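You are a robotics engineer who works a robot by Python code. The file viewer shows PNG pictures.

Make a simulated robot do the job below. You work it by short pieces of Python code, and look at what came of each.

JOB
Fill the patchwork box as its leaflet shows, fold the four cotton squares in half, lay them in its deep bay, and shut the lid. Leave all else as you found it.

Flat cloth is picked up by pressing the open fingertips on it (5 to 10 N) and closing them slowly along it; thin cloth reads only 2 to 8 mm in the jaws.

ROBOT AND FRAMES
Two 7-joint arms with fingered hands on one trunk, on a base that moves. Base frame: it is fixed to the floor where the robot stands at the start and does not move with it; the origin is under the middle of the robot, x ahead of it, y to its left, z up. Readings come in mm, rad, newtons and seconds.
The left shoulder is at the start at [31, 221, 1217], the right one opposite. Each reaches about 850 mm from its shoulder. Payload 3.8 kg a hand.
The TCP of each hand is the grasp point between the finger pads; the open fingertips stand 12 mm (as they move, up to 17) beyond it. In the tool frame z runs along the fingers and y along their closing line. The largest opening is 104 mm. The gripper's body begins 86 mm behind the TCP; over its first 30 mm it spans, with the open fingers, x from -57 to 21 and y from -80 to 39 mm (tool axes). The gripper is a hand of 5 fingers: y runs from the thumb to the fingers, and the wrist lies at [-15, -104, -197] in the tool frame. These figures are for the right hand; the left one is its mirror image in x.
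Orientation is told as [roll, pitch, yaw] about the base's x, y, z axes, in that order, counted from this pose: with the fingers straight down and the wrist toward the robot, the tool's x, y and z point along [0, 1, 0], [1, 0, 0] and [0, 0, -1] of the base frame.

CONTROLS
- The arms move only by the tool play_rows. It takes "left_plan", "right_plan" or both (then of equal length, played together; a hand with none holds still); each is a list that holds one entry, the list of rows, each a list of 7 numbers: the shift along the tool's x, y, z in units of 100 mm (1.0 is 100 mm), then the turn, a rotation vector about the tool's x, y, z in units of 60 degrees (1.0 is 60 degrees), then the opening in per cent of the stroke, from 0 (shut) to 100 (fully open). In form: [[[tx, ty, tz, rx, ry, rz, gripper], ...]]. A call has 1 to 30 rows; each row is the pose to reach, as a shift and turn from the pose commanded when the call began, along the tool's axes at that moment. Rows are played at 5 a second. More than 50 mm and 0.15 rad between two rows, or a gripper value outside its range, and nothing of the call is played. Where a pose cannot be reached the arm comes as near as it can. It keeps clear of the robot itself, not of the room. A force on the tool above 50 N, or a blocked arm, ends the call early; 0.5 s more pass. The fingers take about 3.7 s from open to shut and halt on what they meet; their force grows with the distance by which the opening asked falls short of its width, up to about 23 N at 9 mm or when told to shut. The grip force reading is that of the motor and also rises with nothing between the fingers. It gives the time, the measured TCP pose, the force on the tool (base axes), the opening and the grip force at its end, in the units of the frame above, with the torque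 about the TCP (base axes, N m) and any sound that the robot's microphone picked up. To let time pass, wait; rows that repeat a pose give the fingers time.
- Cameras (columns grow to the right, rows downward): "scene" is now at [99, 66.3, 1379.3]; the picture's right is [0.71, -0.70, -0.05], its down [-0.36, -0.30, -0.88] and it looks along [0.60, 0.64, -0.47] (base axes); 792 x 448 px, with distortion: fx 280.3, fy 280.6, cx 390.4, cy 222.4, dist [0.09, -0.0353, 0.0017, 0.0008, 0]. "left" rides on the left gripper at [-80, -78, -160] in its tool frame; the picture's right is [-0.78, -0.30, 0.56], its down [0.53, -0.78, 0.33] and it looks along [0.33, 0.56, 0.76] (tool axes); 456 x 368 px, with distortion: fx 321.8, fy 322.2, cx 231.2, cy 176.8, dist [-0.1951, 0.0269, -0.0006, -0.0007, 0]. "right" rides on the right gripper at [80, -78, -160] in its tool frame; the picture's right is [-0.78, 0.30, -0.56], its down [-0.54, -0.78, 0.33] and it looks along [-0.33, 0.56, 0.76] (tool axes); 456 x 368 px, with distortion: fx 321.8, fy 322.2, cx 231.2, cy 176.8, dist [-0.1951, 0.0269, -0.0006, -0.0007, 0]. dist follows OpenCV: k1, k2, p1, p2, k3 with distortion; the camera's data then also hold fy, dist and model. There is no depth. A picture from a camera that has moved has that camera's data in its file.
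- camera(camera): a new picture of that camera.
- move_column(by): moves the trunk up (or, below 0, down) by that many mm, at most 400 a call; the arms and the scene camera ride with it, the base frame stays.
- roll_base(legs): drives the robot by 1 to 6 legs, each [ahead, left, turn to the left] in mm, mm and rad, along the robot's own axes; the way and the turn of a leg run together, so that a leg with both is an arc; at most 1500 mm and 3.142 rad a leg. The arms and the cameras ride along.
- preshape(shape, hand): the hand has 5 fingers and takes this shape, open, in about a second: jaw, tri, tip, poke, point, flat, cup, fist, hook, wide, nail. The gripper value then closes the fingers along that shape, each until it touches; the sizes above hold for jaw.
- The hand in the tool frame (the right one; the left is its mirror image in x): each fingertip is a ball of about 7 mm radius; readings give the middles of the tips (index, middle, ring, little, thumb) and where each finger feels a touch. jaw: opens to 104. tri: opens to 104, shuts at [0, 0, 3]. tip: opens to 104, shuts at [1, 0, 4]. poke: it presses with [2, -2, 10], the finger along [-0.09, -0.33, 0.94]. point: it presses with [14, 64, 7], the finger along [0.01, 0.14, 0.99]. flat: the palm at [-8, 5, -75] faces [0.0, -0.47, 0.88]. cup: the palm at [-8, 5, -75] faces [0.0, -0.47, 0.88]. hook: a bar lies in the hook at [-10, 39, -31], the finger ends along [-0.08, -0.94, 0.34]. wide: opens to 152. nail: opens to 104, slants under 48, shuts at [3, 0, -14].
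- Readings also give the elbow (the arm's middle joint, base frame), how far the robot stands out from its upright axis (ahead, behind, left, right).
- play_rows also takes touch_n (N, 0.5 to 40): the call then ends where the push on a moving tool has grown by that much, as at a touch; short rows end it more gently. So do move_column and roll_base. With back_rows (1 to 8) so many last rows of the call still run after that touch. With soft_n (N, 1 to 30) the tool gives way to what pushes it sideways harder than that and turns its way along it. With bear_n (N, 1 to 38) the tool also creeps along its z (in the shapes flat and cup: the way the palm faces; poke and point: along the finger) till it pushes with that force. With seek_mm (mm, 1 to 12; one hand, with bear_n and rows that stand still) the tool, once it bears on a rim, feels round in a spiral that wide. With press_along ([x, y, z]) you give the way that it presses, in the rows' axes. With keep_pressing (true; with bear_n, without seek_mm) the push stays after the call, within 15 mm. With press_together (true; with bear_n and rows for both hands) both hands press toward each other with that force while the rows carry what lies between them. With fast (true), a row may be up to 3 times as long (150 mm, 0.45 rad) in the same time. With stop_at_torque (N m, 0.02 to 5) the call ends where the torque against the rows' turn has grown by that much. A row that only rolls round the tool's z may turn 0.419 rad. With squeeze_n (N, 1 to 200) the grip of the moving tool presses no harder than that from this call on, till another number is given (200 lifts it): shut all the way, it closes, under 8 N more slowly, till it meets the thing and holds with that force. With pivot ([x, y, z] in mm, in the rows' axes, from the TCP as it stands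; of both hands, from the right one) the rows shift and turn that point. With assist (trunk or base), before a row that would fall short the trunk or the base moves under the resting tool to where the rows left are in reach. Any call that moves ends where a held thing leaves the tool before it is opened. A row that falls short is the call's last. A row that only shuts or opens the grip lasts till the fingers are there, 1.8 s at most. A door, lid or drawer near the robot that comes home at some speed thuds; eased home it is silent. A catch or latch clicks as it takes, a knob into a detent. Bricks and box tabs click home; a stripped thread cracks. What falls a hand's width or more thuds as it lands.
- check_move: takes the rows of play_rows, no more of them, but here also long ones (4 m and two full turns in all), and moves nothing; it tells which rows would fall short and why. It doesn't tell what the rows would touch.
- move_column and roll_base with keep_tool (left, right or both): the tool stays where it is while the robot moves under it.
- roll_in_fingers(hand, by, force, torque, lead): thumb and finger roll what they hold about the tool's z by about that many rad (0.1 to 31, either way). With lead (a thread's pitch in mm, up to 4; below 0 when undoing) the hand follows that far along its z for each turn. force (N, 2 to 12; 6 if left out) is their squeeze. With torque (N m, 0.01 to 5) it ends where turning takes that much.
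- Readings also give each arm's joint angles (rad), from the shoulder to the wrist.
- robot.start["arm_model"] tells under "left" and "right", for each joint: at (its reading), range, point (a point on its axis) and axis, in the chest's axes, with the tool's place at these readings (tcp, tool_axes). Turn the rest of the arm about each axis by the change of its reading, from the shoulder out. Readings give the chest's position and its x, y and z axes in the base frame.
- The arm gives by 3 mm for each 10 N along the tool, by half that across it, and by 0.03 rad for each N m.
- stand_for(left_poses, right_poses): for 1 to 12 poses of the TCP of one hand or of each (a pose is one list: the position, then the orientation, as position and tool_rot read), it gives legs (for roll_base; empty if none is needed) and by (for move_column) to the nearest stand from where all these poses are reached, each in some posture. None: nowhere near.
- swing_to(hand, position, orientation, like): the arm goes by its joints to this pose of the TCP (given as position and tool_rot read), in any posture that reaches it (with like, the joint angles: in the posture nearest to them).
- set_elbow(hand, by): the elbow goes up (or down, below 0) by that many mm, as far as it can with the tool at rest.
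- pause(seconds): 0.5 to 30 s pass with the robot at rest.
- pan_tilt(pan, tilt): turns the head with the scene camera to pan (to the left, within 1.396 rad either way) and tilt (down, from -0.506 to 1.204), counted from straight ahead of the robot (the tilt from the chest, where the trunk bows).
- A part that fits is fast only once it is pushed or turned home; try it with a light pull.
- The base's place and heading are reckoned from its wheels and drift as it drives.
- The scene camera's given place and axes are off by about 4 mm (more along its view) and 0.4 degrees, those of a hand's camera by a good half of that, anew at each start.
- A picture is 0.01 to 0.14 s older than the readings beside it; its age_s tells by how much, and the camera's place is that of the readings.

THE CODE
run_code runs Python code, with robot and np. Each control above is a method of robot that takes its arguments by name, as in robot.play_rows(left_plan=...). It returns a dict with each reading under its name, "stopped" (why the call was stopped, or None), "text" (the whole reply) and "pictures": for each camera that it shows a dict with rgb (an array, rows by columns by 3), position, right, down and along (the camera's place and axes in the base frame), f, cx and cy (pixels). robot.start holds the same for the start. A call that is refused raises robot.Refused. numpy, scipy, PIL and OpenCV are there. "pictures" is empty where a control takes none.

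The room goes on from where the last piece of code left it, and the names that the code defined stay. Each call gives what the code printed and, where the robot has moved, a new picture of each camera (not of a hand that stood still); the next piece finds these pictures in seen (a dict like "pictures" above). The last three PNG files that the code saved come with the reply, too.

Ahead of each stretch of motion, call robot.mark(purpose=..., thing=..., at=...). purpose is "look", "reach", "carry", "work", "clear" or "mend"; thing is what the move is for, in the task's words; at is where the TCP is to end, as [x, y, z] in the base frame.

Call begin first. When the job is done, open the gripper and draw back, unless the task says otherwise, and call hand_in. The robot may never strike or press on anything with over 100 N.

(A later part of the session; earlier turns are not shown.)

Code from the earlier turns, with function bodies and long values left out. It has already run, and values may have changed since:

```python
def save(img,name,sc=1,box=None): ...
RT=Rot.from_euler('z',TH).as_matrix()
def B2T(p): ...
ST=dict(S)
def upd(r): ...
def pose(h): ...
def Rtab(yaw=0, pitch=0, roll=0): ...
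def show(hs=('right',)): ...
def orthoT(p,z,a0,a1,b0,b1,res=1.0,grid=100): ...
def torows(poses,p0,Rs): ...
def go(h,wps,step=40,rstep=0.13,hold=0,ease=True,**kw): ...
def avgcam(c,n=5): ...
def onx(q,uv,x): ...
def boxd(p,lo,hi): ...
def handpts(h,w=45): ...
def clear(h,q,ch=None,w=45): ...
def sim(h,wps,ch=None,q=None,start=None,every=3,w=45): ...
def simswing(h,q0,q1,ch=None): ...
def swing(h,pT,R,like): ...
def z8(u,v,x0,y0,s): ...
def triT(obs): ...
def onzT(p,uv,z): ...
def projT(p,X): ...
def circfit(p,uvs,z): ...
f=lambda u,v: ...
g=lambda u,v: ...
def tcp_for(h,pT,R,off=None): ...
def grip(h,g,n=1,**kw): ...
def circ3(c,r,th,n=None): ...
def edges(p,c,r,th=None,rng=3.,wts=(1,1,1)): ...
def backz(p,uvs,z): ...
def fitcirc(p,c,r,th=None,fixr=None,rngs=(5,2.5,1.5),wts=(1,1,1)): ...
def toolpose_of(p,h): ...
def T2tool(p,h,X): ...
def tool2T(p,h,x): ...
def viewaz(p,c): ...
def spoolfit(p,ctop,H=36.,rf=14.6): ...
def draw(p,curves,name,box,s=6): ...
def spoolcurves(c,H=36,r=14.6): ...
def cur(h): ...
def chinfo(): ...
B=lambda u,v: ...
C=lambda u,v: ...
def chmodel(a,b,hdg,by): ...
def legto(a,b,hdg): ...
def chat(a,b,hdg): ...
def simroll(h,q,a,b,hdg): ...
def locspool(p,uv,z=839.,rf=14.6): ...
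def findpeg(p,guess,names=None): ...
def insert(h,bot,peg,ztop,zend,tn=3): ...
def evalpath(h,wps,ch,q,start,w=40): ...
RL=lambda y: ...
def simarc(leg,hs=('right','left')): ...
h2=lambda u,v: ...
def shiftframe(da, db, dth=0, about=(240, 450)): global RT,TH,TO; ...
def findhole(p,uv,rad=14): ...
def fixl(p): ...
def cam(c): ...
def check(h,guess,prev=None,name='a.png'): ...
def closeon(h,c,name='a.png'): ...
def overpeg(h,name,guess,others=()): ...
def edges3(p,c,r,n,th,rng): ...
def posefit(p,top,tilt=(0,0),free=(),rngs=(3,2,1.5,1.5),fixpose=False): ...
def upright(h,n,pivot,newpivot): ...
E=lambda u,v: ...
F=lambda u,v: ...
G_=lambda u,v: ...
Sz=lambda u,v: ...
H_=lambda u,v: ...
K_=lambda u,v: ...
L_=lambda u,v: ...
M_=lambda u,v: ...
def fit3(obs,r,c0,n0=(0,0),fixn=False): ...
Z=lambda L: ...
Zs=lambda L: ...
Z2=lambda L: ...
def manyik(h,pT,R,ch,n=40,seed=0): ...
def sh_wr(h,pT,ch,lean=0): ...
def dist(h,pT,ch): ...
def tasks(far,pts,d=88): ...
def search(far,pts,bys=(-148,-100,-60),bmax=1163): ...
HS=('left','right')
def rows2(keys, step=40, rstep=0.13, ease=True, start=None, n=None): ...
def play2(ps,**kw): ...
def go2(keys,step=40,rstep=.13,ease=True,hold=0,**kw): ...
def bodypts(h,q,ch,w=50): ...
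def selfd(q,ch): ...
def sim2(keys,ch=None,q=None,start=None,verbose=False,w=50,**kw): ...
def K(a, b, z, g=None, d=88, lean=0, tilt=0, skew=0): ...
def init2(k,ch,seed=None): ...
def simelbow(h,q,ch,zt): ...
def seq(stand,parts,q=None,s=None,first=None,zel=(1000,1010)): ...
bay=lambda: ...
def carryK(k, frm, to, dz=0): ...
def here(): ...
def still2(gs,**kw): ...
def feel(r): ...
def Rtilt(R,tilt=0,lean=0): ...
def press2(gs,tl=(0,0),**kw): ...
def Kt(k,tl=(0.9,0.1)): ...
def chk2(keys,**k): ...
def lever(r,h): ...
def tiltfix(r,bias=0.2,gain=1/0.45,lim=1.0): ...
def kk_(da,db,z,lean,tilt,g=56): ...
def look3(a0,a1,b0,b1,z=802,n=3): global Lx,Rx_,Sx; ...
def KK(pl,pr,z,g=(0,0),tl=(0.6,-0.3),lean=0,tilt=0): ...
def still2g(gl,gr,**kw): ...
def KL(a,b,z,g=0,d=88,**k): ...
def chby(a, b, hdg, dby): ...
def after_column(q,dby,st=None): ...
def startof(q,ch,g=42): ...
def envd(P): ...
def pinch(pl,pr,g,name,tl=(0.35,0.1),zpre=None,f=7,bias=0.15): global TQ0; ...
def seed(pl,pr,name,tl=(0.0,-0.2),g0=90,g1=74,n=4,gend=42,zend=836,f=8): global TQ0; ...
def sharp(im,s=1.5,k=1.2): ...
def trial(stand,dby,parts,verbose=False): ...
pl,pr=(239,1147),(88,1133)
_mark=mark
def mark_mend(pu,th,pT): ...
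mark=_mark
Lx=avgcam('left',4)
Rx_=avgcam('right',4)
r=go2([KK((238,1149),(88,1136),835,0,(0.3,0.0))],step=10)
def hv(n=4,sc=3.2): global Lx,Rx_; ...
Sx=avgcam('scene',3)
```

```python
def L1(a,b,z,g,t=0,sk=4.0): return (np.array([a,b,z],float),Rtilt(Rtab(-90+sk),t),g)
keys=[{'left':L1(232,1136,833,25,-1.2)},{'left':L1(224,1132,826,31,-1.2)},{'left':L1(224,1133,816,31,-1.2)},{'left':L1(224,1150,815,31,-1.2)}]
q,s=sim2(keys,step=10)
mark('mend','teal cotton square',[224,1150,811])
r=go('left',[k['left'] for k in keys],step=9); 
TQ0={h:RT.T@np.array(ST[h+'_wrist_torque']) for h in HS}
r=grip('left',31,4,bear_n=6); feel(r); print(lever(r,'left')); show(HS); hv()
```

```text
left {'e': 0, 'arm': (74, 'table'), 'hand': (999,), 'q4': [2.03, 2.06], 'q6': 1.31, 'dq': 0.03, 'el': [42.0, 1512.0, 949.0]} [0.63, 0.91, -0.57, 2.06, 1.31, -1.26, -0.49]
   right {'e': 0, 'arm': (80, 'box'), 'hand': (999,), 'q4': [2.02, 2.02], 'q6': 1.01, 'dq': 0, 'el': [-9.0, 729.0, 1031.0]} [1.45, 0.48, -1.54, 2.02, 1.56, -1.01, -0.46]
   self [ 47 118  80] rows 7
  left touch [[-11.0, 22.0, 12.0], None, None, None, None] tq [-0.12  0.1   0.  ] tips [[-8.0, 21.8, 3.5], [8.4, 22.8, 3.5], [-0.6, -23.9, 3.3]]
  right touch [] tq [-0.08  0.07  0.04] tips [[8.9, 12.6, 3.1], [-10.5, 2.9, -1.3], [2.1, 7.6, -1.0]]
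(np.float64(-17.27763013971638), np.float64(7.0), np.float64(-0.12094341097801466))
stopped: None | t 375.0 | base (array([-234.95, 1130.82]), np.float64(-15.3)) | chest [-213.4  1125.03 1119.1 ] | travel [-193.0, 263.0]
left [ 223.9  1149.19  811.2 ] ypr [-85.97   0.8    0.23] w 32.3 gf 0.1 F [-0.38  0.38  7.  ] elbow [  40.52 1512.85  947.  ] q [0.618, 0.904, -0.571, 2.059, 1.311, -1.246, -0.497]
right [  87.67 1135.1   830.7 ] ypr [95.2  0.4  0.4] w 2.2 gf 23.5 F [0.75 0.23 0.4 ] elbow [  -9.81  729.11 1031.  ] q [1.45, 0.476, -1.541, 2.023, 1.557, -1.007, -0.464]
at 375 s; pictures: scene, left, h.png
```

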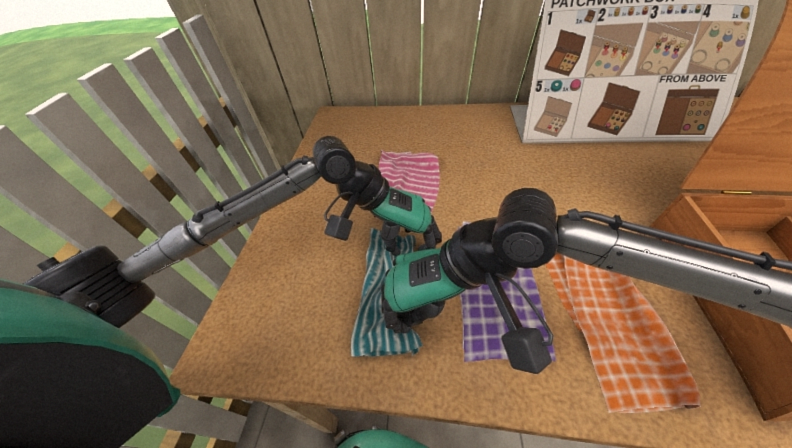

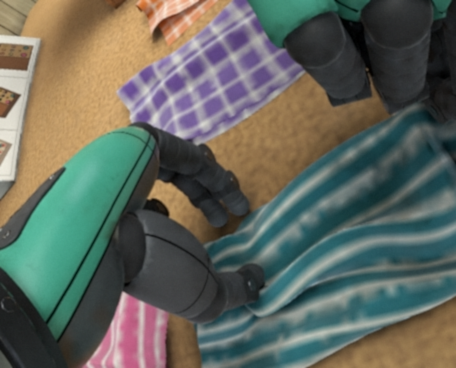

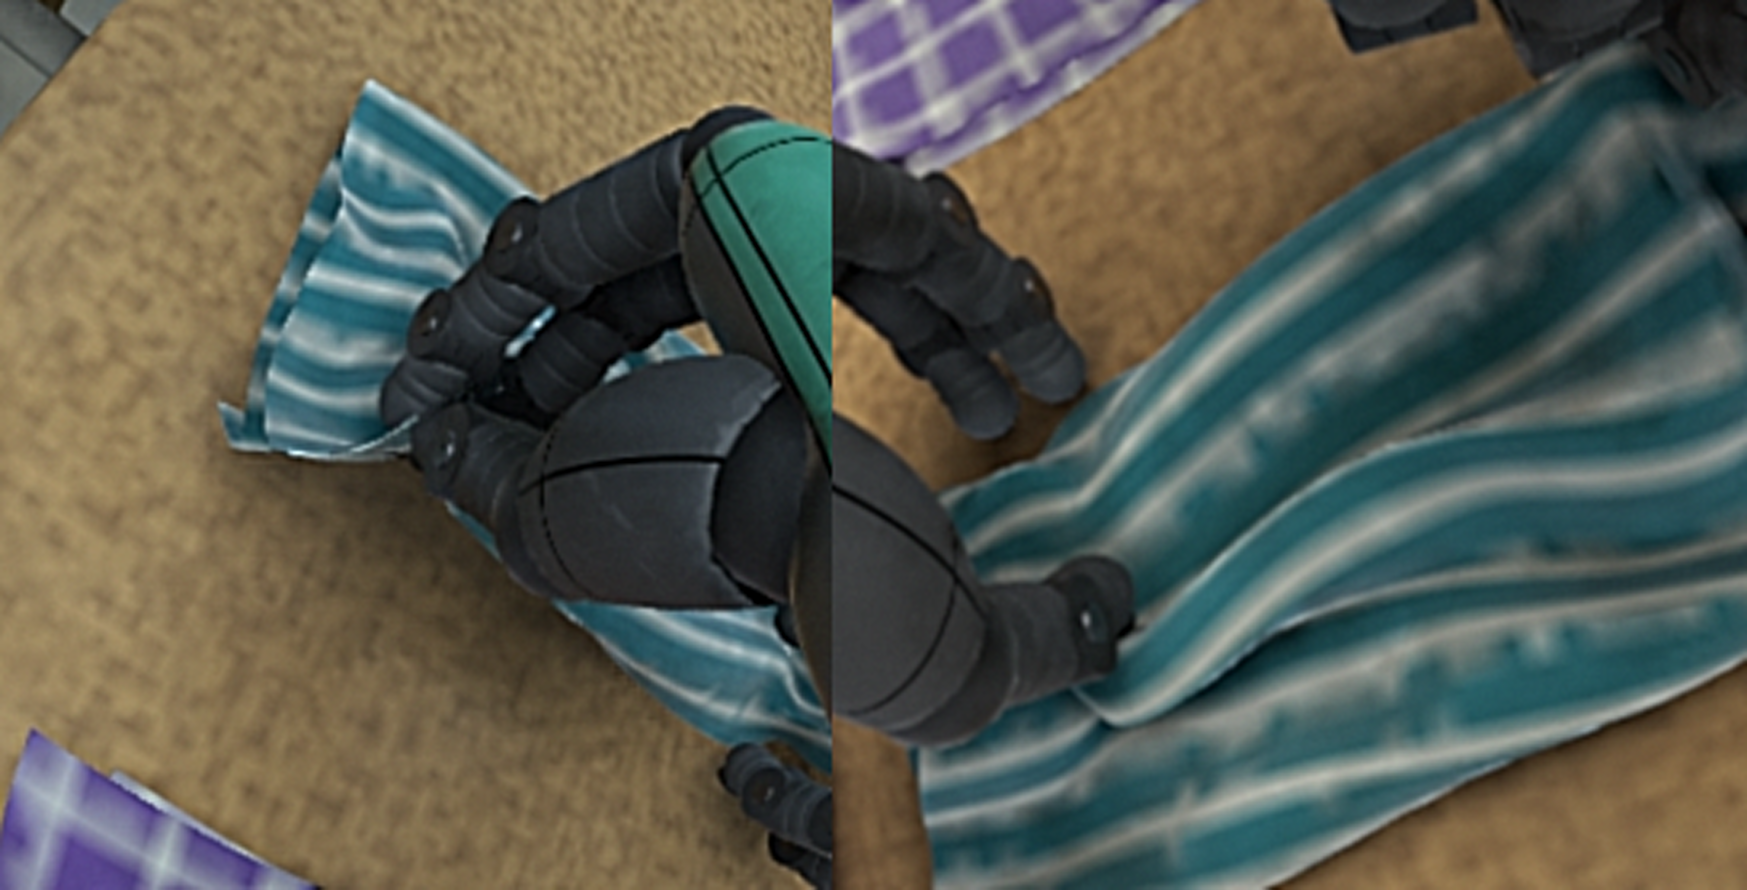

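```python
p,R=pose('left')
r=upd(robot.play_rows(left_plan=[torows([(p,Rtilt(R,0.55),31)]*2,p,R)],bear_n=7)); print(lever(r,'left'))
r=grip('left',0,2,bear_n=7); show(HS); feel(r); hv()
```

```text
(np.float64(-8.694129567370096), np.float64(7.0), np.float64(-0.06085890697159067))
stopped: None | t 378.7 | base (array([-234.95, 1130.82]), np.float64(-15.3)) | chest [-213.44 1124.94 1119.  ] | travel [-193.0, 263.0]
left [ 223.4  1149.29  811.9 ] ypr [-85.97   0.52   0.29] w 0.0 gf 22.6 F [-1.08  0.02  5.6 ] elbow [  39.86 1514.11  948.  ] q [0.613, 0.908, -0.567, 2.065, 1.312, -1.241, -0.499]
right [  87.72 1134.97  830.8 ] ypr [95.2  0.4  0.4] w 2.2 gf 23.0 F [1.19 0.25 0.6 ] elbow [  -9.81  729.11 1031.  ] q [1.45, 0.478, -1.541, 2.023, 1.557, -1.007, -0.463]
  left touch [None, [13.0, 1.0, 13.0], None, None, [-2.0, -12.0, 14.0]] tq [ 0.   -0.02  0.01] tips [[-10.6, -0.1, 3.4], [8.2, 2.2, 5.1], [1.7, -8.2, 3.9]]
  right touch [] tq [-0.09  0.09  0.05] tips [[8.9, 12.6, 3.1], [-10.5, 2.9, -1.3], [2.1, 7.6, -1.0]]
at 379 s; pictures: scene, left, h.png
```

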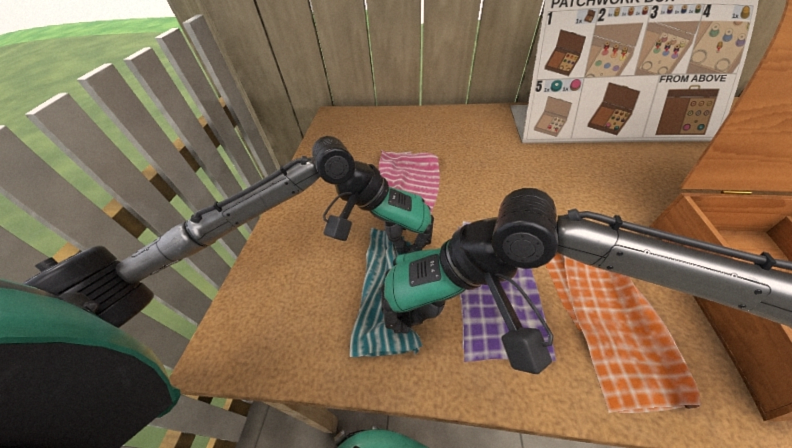

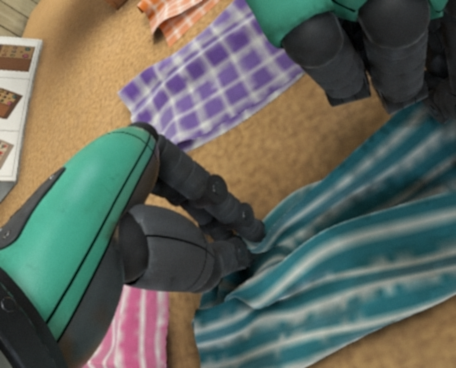

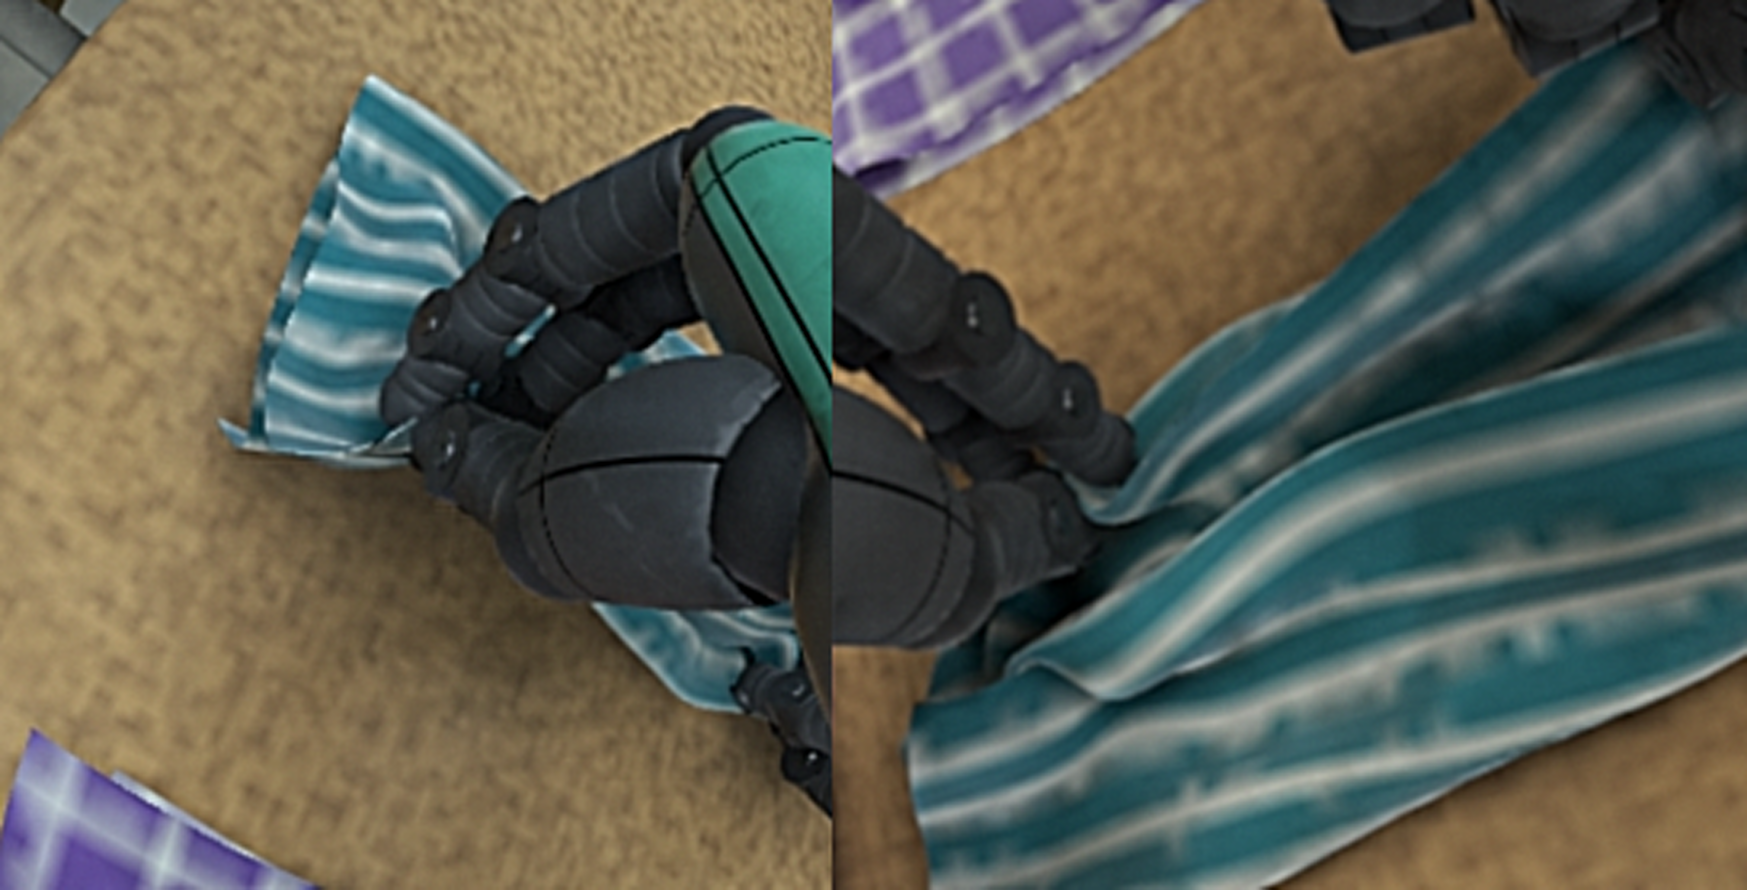

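```python
RL=pose('left')[1]; RR=pose('right')[1]
def H2(pl_,pr_,g=0): return {'left':(np.array(pl_,float),RL,g),'right':(np.array(pr_,float),RR,g)}
mark('mend','teal cotton square',[157,1155,858])
r=go2([H2((224,1151,831),(88,1138,836)),H2((225,1160,858),(88,1150,858))],step=10); show(HS); feel(r); hv()
Sx=avgcam('scene',3); save(sharp(Sx['rgb']),'s.png',4.5,(320,190,520,380))
```

```text
stopped: None | t 380.7 | base (array([-234.95, 1130.82]), np.float64(-15.3)) | chest [-212.6  1125.13 1118.7 ] | travel [-193.0, 263.0]
left [ 225.38 1160.62  854.9 ] ypr [-85.97   0.8    0.17] w 0.0 gf 23.1 F [-0.18  0.08  0.  ] elbow [  47.86 1519.4   962.9 ] q [0.67, 0.944, -0.508, 2.105, 1.395, -1.321, -0.459]
right [  88.33 1151.    858.2 ] ypr [95.2   0.52  0.4 ] w 2.2 gf 22.6 F [ 0.72 -0.09  0.4 ] elbow [   2.62  740.24 1042.  ] q [1.491, 0.424, -1.501, 2.019, 1.581, -1.045, -0.403]
  left touch [] tq [0.   0.01 0.01] tips [[-10.6, -0.1, 3.4], [8.0, 3.1, 5.3], [1.3, -6.8, 3.6]]
  right touch [] tq [-0.03  0.02  0.01] tips [[8.9, 12.6, 3.1], [-10.5, 2.9, -1.3], [2.1, 7.6, -1.0]]
at 382 s; pictures: scene, right, left, h.png, s.png
```

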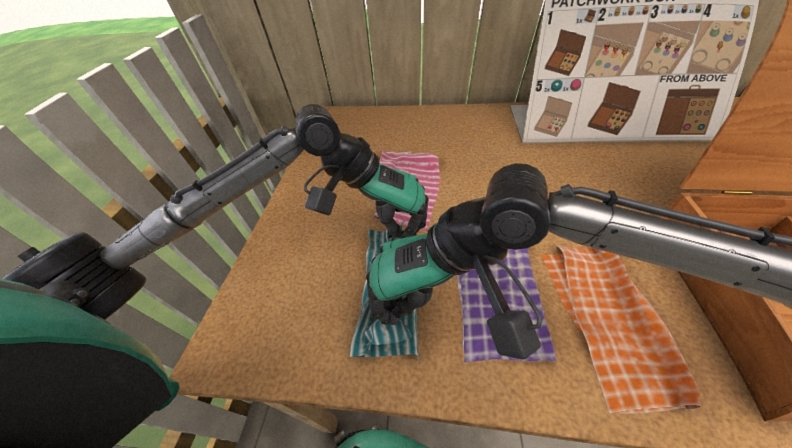

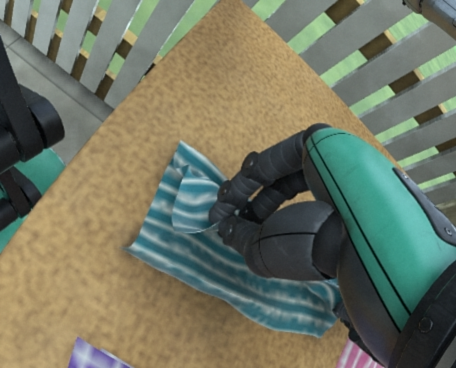

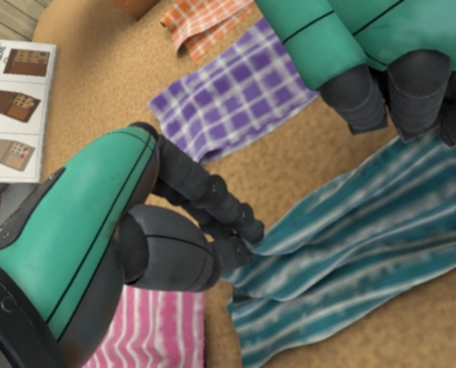

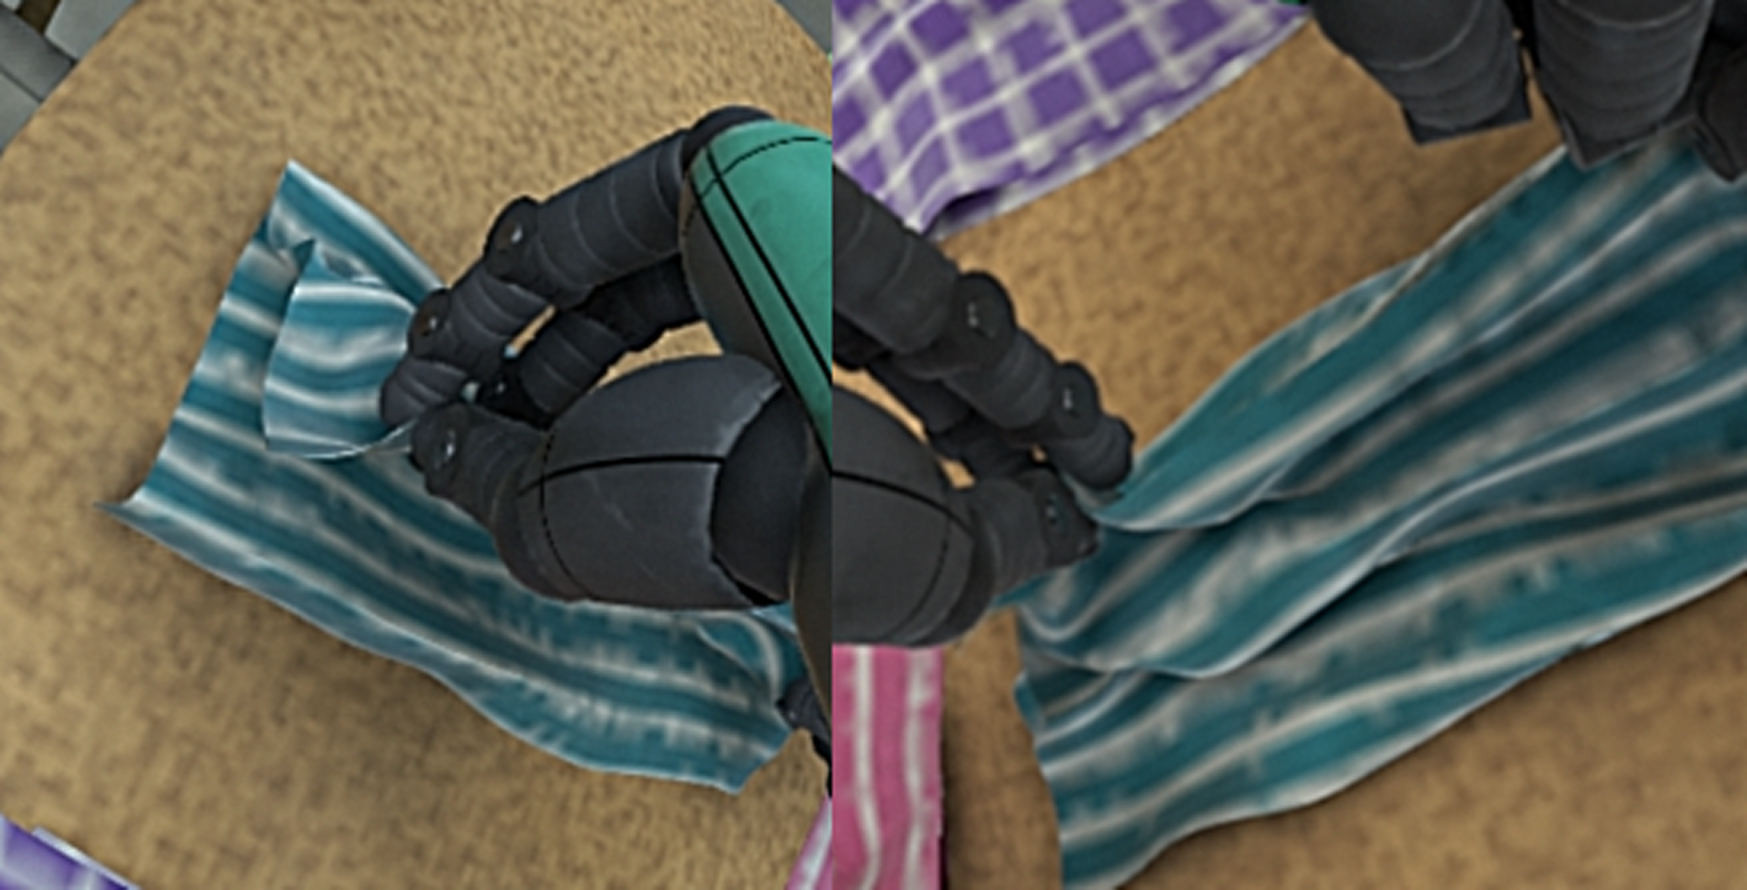

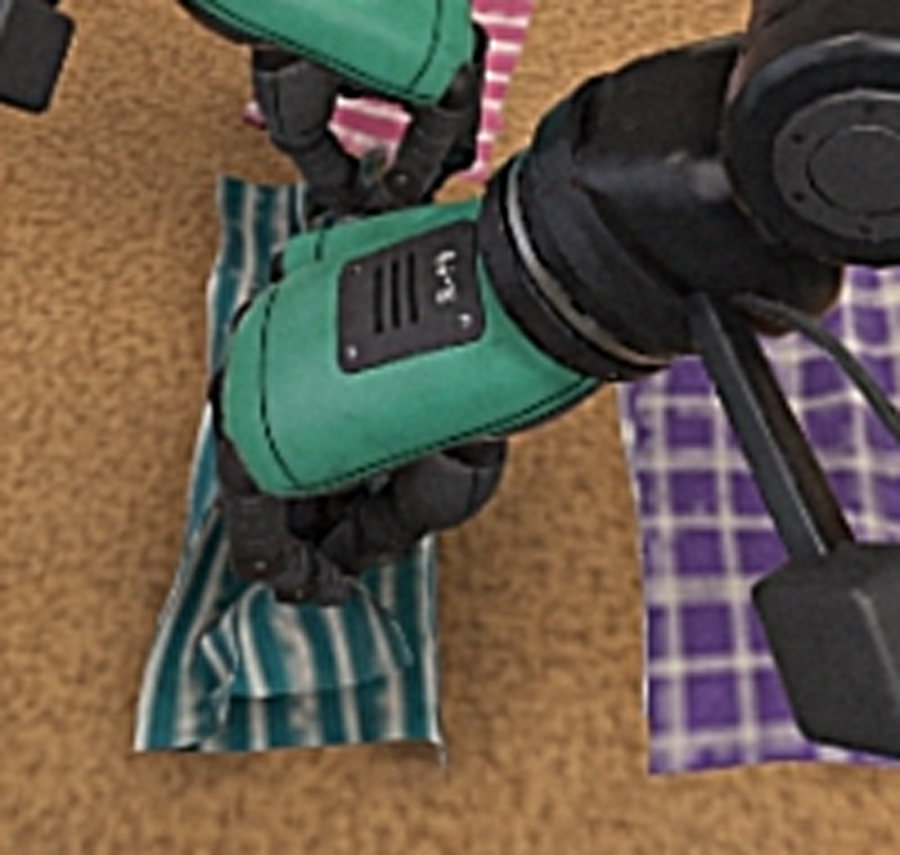

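```python
keys=[H2((227,1195,893),(88,1188,893)),H2((228,1240,910),(88,1235,910)),H2((229,1280,905),(88,1275,905))]
q,s=sim2(keys,step=20)
mark('mend','teal cotton square',[158,1278,905])
r=go2(keys,step=20); show(HS); feel(r)
look3(20,320,1080,1330)
save(sharp(Sx['rgb']),'s.png',4.5,(280,190,480,380))
```

```text
left {'e': 0, 'arm': (63, 'fence'), 'hand': (999,), 'q4': [2.11, 2.14], 'q6': 1.36, 'dq': 0.14, 'el': [-11.0, 1595.0, 1053.0]} [0.22, 1.36, 0.03, 2.12, 1.84, -1.25, -0.74]
   right {'e': 0, 'arm': (91, 'box'), 'hand': (999,), 'q4': [1.76, 2.01], 'q6': 1.09, 'dq': 0.06, 'el': [53.0, 852.0, 1068.0]} [1.59, 0.01, -1.48, 1.76, 1.56, -1.06, -0.21]
   self [ 60 128  31] rows 9
stopped: None | t 384.5 | base (array([-234.95, 1130.82]), np.float64(-15.3)) | chest [-212.78 1125.21 1119.2 ] | travel [-193.0, 263.0]
left [ 229.34 1279.74  904.8 ] ypr [-85.91   0.34   0.11] w 0.0 gf 22.7 F [-1.38 -0.18 -0.4 ] elbow [ -10.67 1594.44 1050.  ] q [0.23, 1.347, 0.024, 2.112, 1.833, -1.258, -0.735]
right [  87.64 1275.03  904.6 ] ypr [95.2  0.4  0.4] w 2.2 gf 22.9 F [1.97 0.03 0.9 ] elbow [  53.09  851.46 1067.9 ] q [1.592, 0.009, -1.48, 1.765, 1.564, -1.063, -0.211]
  left touch [] tq [-0.04  0.01  0.02] tips [[-10.6, -0.1, 3.4], [7.6, 3.7, 6.3], [0.6, -7.0, 3.9]]
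  right touch [] tq [-0.07  0.06  0.04] tips [[8.9, 12.6, 3.1], [-10.5, 2.9, -1.3], [0.7, 8.0, -0.8]]
at 385 s; pictures: scene, right, left, o.png, h.png, s.png
```

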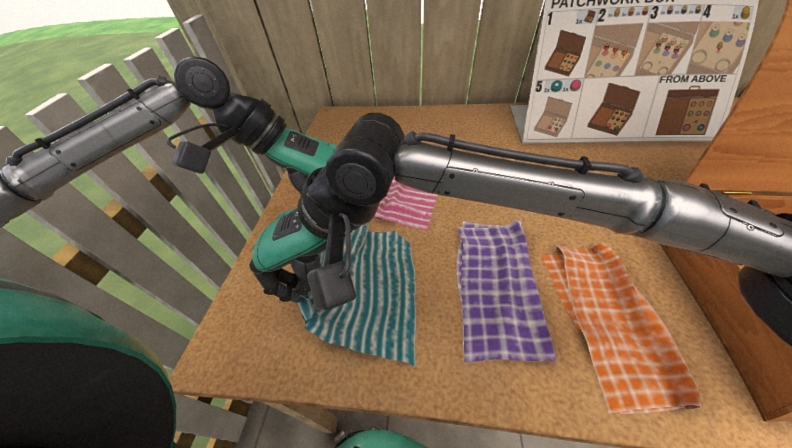

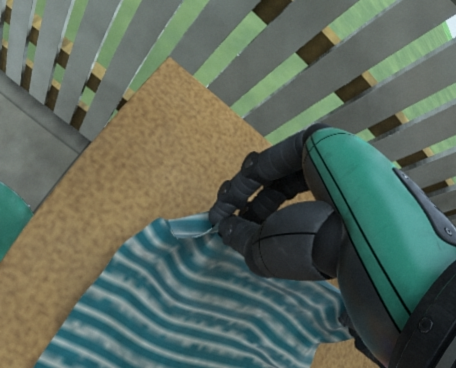

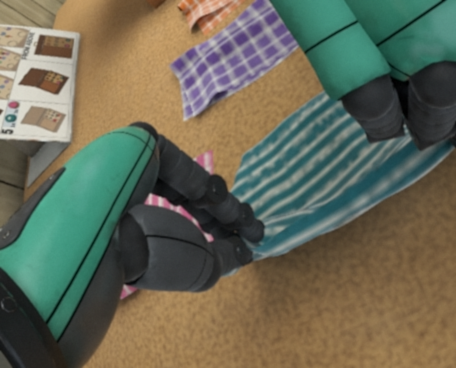

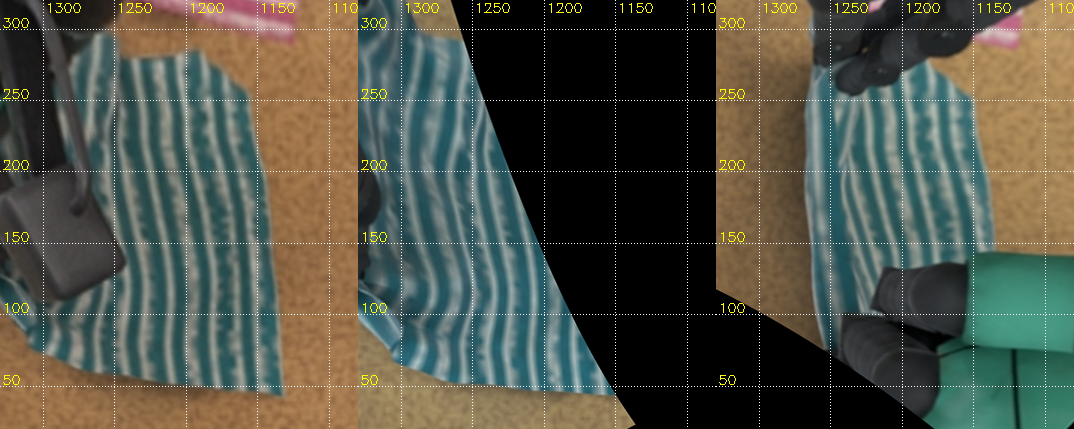

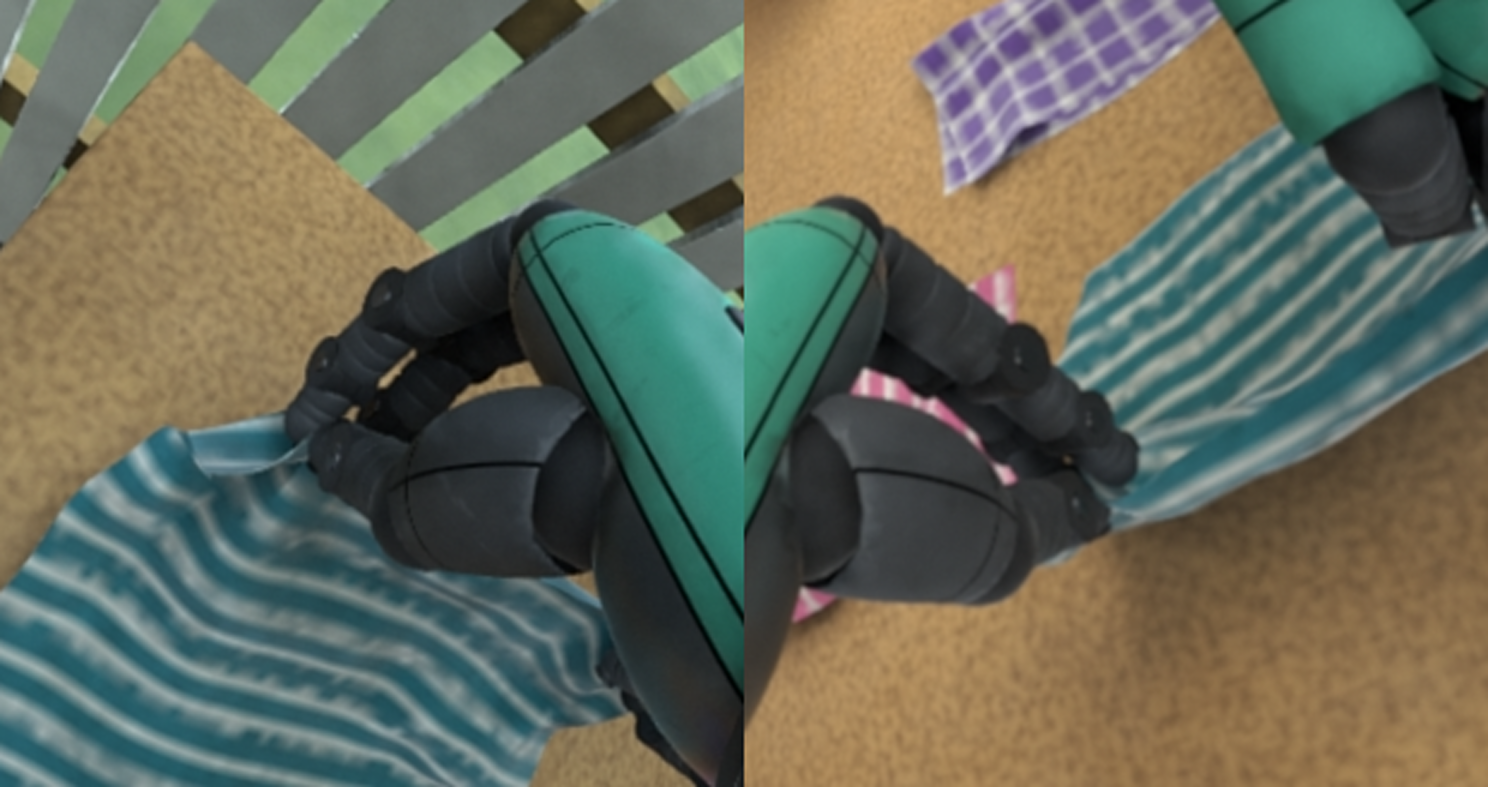

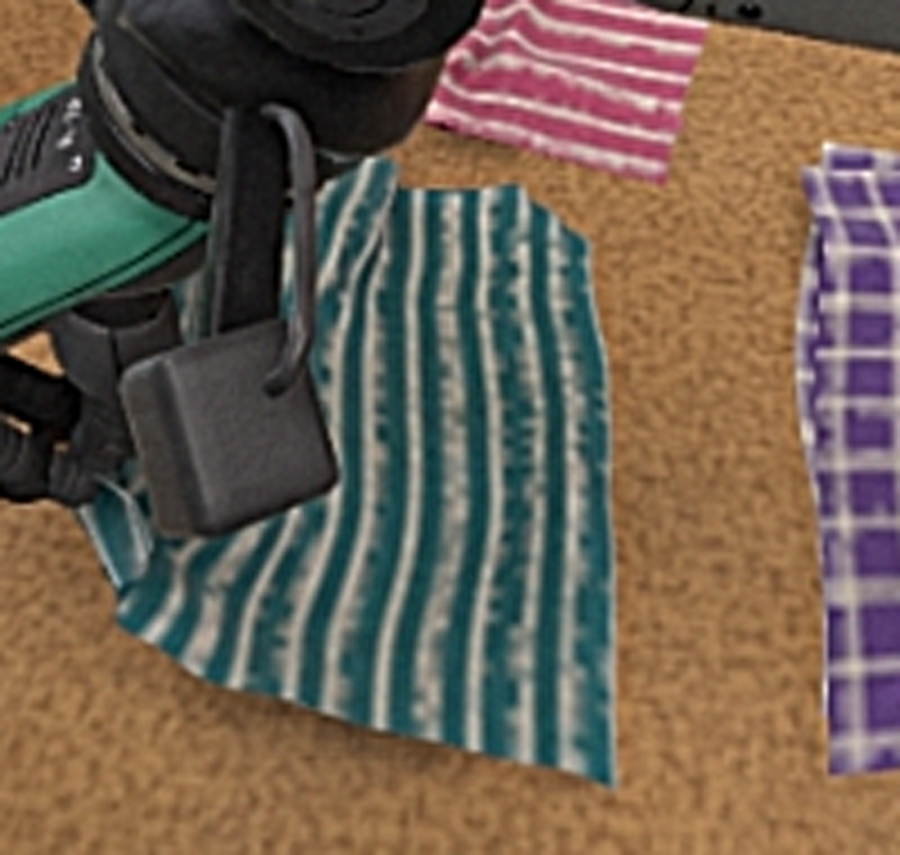

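```python
keys=[H2((230,1255,909),(87,1243,909)),H2((231,1218,895),(86,1203,895)),H2((231,1184,862),(85,1169,862)),H2((231,1165,833),(85,1150,833)),H2((231,1159,820),(85,1144,820))]
q,s=sim2(keys,step=18)
mark('mend','teal cotton square',[158,1152,820])
r=go2(keys,step=18); show(HS)
look3(20,320,1080,1330)
save(sharp(Sx['rgb']),'s.png',4.5,(300,190,500,380))
```

```text
left {'e': 0, 'arm': (66, 'fence'), 'hand': (999,), 'q4': [2.05, 2.13], 'q6': 1.32, 'dq': 0.13, 'el': [42.0, 1520.0, 956.0]} [0.63, 0.94, -0.56, 2.05, 1.36, -1.24, -0.52]
   right {'e': 0, 'arm': (75, 'box'), 'hand': (999,), 'q4': [1.79, 2.01], 'q6': 1.08, 'dq': 0.06, 'el': [-7.0, 735.0, 1027.0]} [1.43, 0.45, -1.56, 2.01, 1.52, -0.99, -0.45]
   self [ 63 126  34] rows 11
STOPPED stopped in row 6 (left hand): the force on the tool passed its limit at 89 N (the readings are from after the stop); the commanded pose is now the measured one
stopped: stopped in row 6 (left hand): the force on the tool passed its limit at 89 N (the readings are from after the stop); the commanded pose is now the measured one | t 386.5 | base (array([-235.01, 1130.95]), np.float64(-15.3)) | chest [-212.69 1125.93 1119.  ] | travel [-193.0, 263.0]
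left [ 230.18 1228.22  899.1 ] ypr [-85.91   0.34   0.11] w 0.0 gf 23.2 F [-1.22  0.19 -0.1 ] elbow [  22.4  1564.86 1009.9 ] q [0.571, 1.171, -0.295, 2.126, 1.655, -1.321, -0.574]
right [  87.28 1211.74  899.5 ] ypr [95.2   0.29  0.52] w 2.2 gf 23.3 F [1.69 0.15 0.5 ] elbow [  34.22  791.9  1062.1 ] q [1.571, 0.223, -1.466, 1.925, 1.597, -1.07, -0.274]
at 387 s; hardest force stop 89 N; pictures: scene, right, left, o.png, h.png, s.png
```

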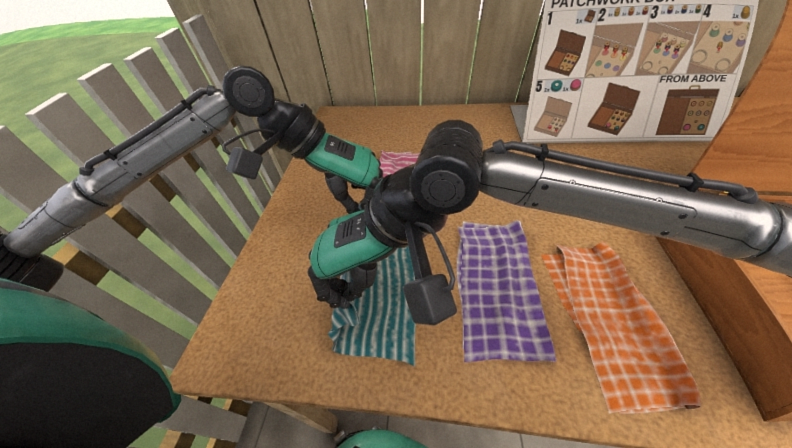

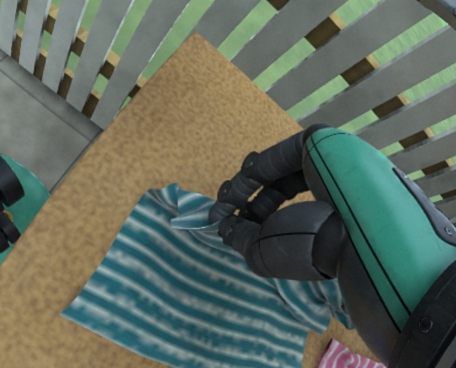

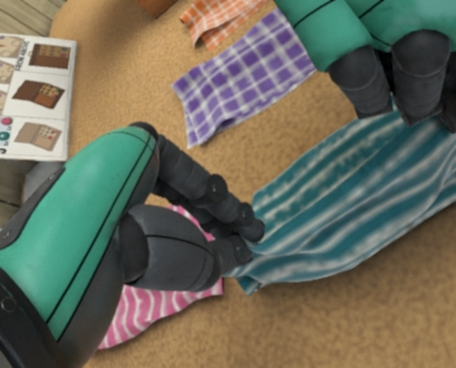

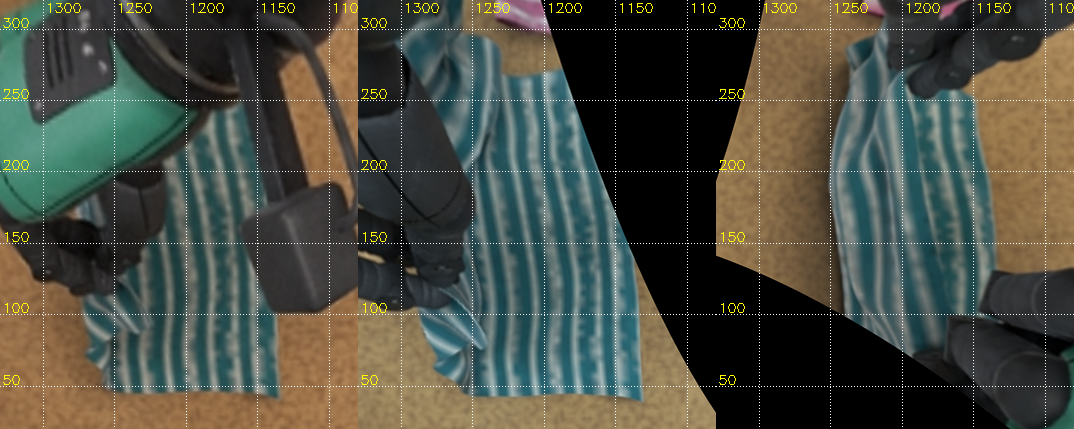

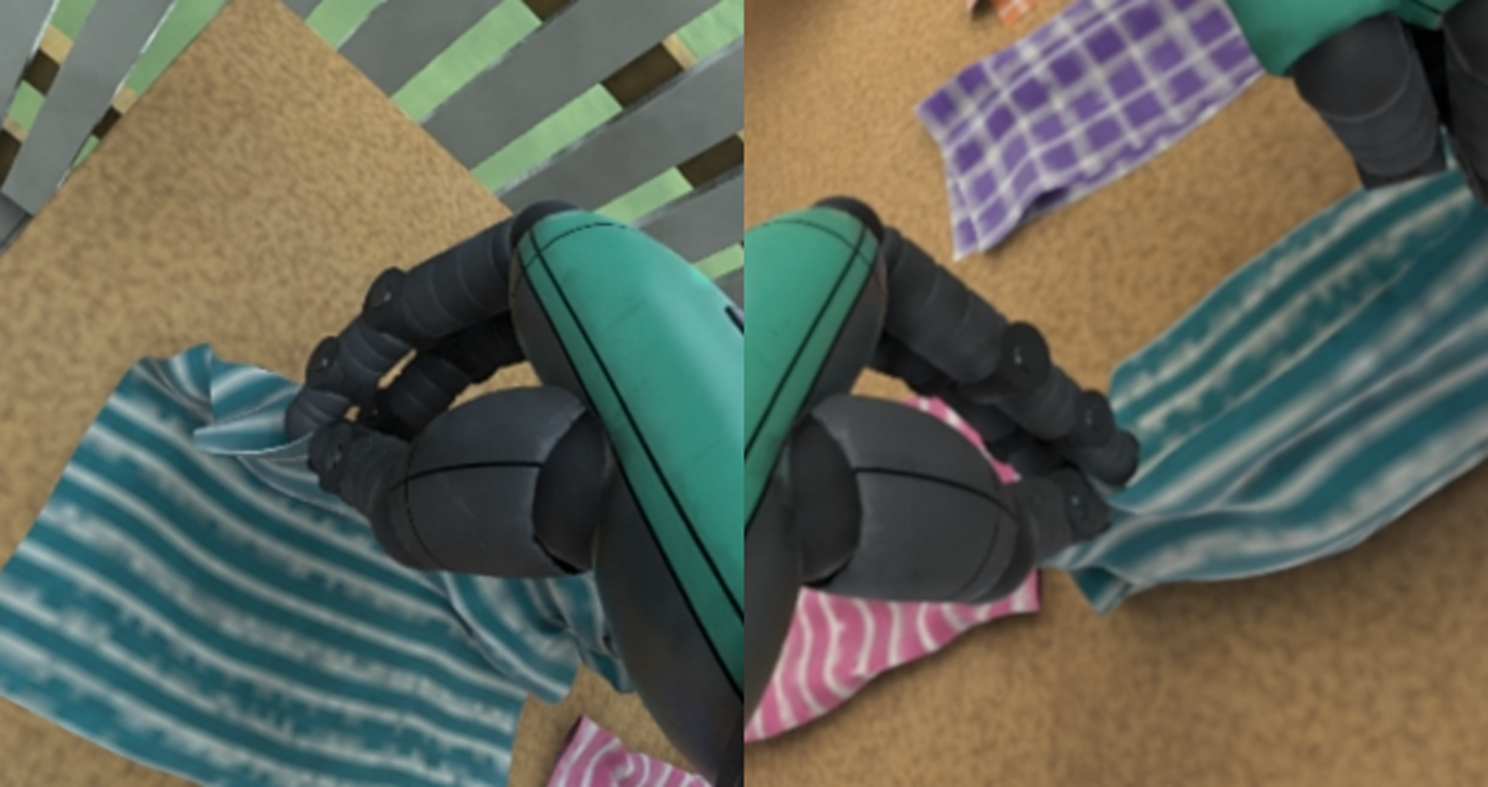

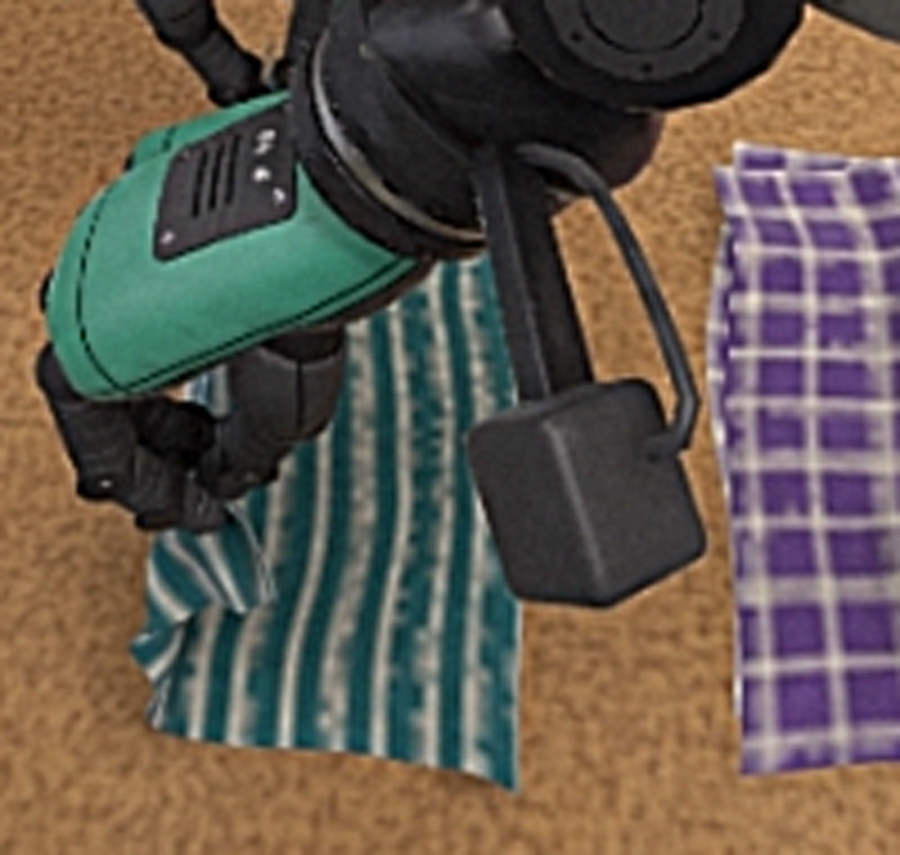

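```python
mark('mend','teal cotton square',[156,1152,820])
r=go2([H2((226,1222,896),(89,1208,896))],step=5,touch_n=12); show(HS); feel(r)
if not r['stopped']:
    keys=[H2((225,1183,862),(88,1169,862)),H2((224,1164,833),(87,1150,833)),H2((224,1158,820),(87,1144,820))]
    r=go2(keys,step=10,touch_n=12); show(HS)
look3(20,320,1080,1330)
save(sharp(Sx['rgb']),'s.png',4.5,(300,190,500,380))
```

```text
stopped: None | t 387.8 | base (array([-234.95, 1130.82]), np.float64(-15.3)) | chest [-212.77 1124.98 1119.  ] | travel [-193.0, 263.0]
left [ 226.29 1220.85  895.7 ] ypr [-85.91   0.4    0.23] w 0.0 gf 23.6 F [ 0.12  0.28 -0.2 ] elbow [  22.97 1563.64 1007.  ] q [0.572, 1.159, -0.311, 2.142, 1.634, -1.314, -0.555]
right [  88.1  1208.03  896.3 ] ypr [95.2   0.17  0.52] w 2.2 gf 22.8 F [0.69 0.36 0.8 ] elbow [  32.76  787.95 1059.9 ] q [1.564, 0.234, -1.47, 1.929, 1.595, -1.068, -0.284]
  left touch [] tq [-0.03 -0.01  0.  ] tips [[-10.6, -0.1, 3.4], [7.5, 3.8, 7.1], [0.9, -5.9, 3.3]]
  right touch [] tq [-0.12  0.05  0.05] tips [[8.9, 12.6, 3.1], [-10.5, 2.9, -1.3], [0.7, 8.0, -0.8]]
STOPPED stopped in row 12 (left hand): the force on the tool passed its limit at 65 N (the readings are from after the stop); the commanded pose is now the measured one
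stopped: stopped in row 12 (left hand): the force on the tool passed its limit at 65 N (the readings are from after the stop); the commanded pose is now the measured one | t 392.8 | base (array([-234.95, 1130.82]), np.float64(-15.3)) | chest [-212.77 1124.98 1119.  ] | travel [-193.0, 263.0]
left [ 224.24 1158.93  821.2 ] ypr [-86.08   0.63   0.11] w 0.0 gf 22.6 F [-0.16  0.39 -0.2 ] elbow [  38.61 1521.16  954.9 ] q [0.613, 0.942, -0.545, 2.079, 1.353, -1.248, -0.503]
right [  88.42 1144.56  820.2 ] ypr [95.2   0.57  0.  ] w 2.2 gf 23.1 F [1.02 0.11 1.1 ] elbow [  -6.47  736.49 1023.9 ] q [1.428, 0.447, -1.552, 2.005, 1.513, -0.997, -0.45]
at 393 s; hardest force stop 65 N; pictures: scene, right, left, o.png, h.png, s.png
```

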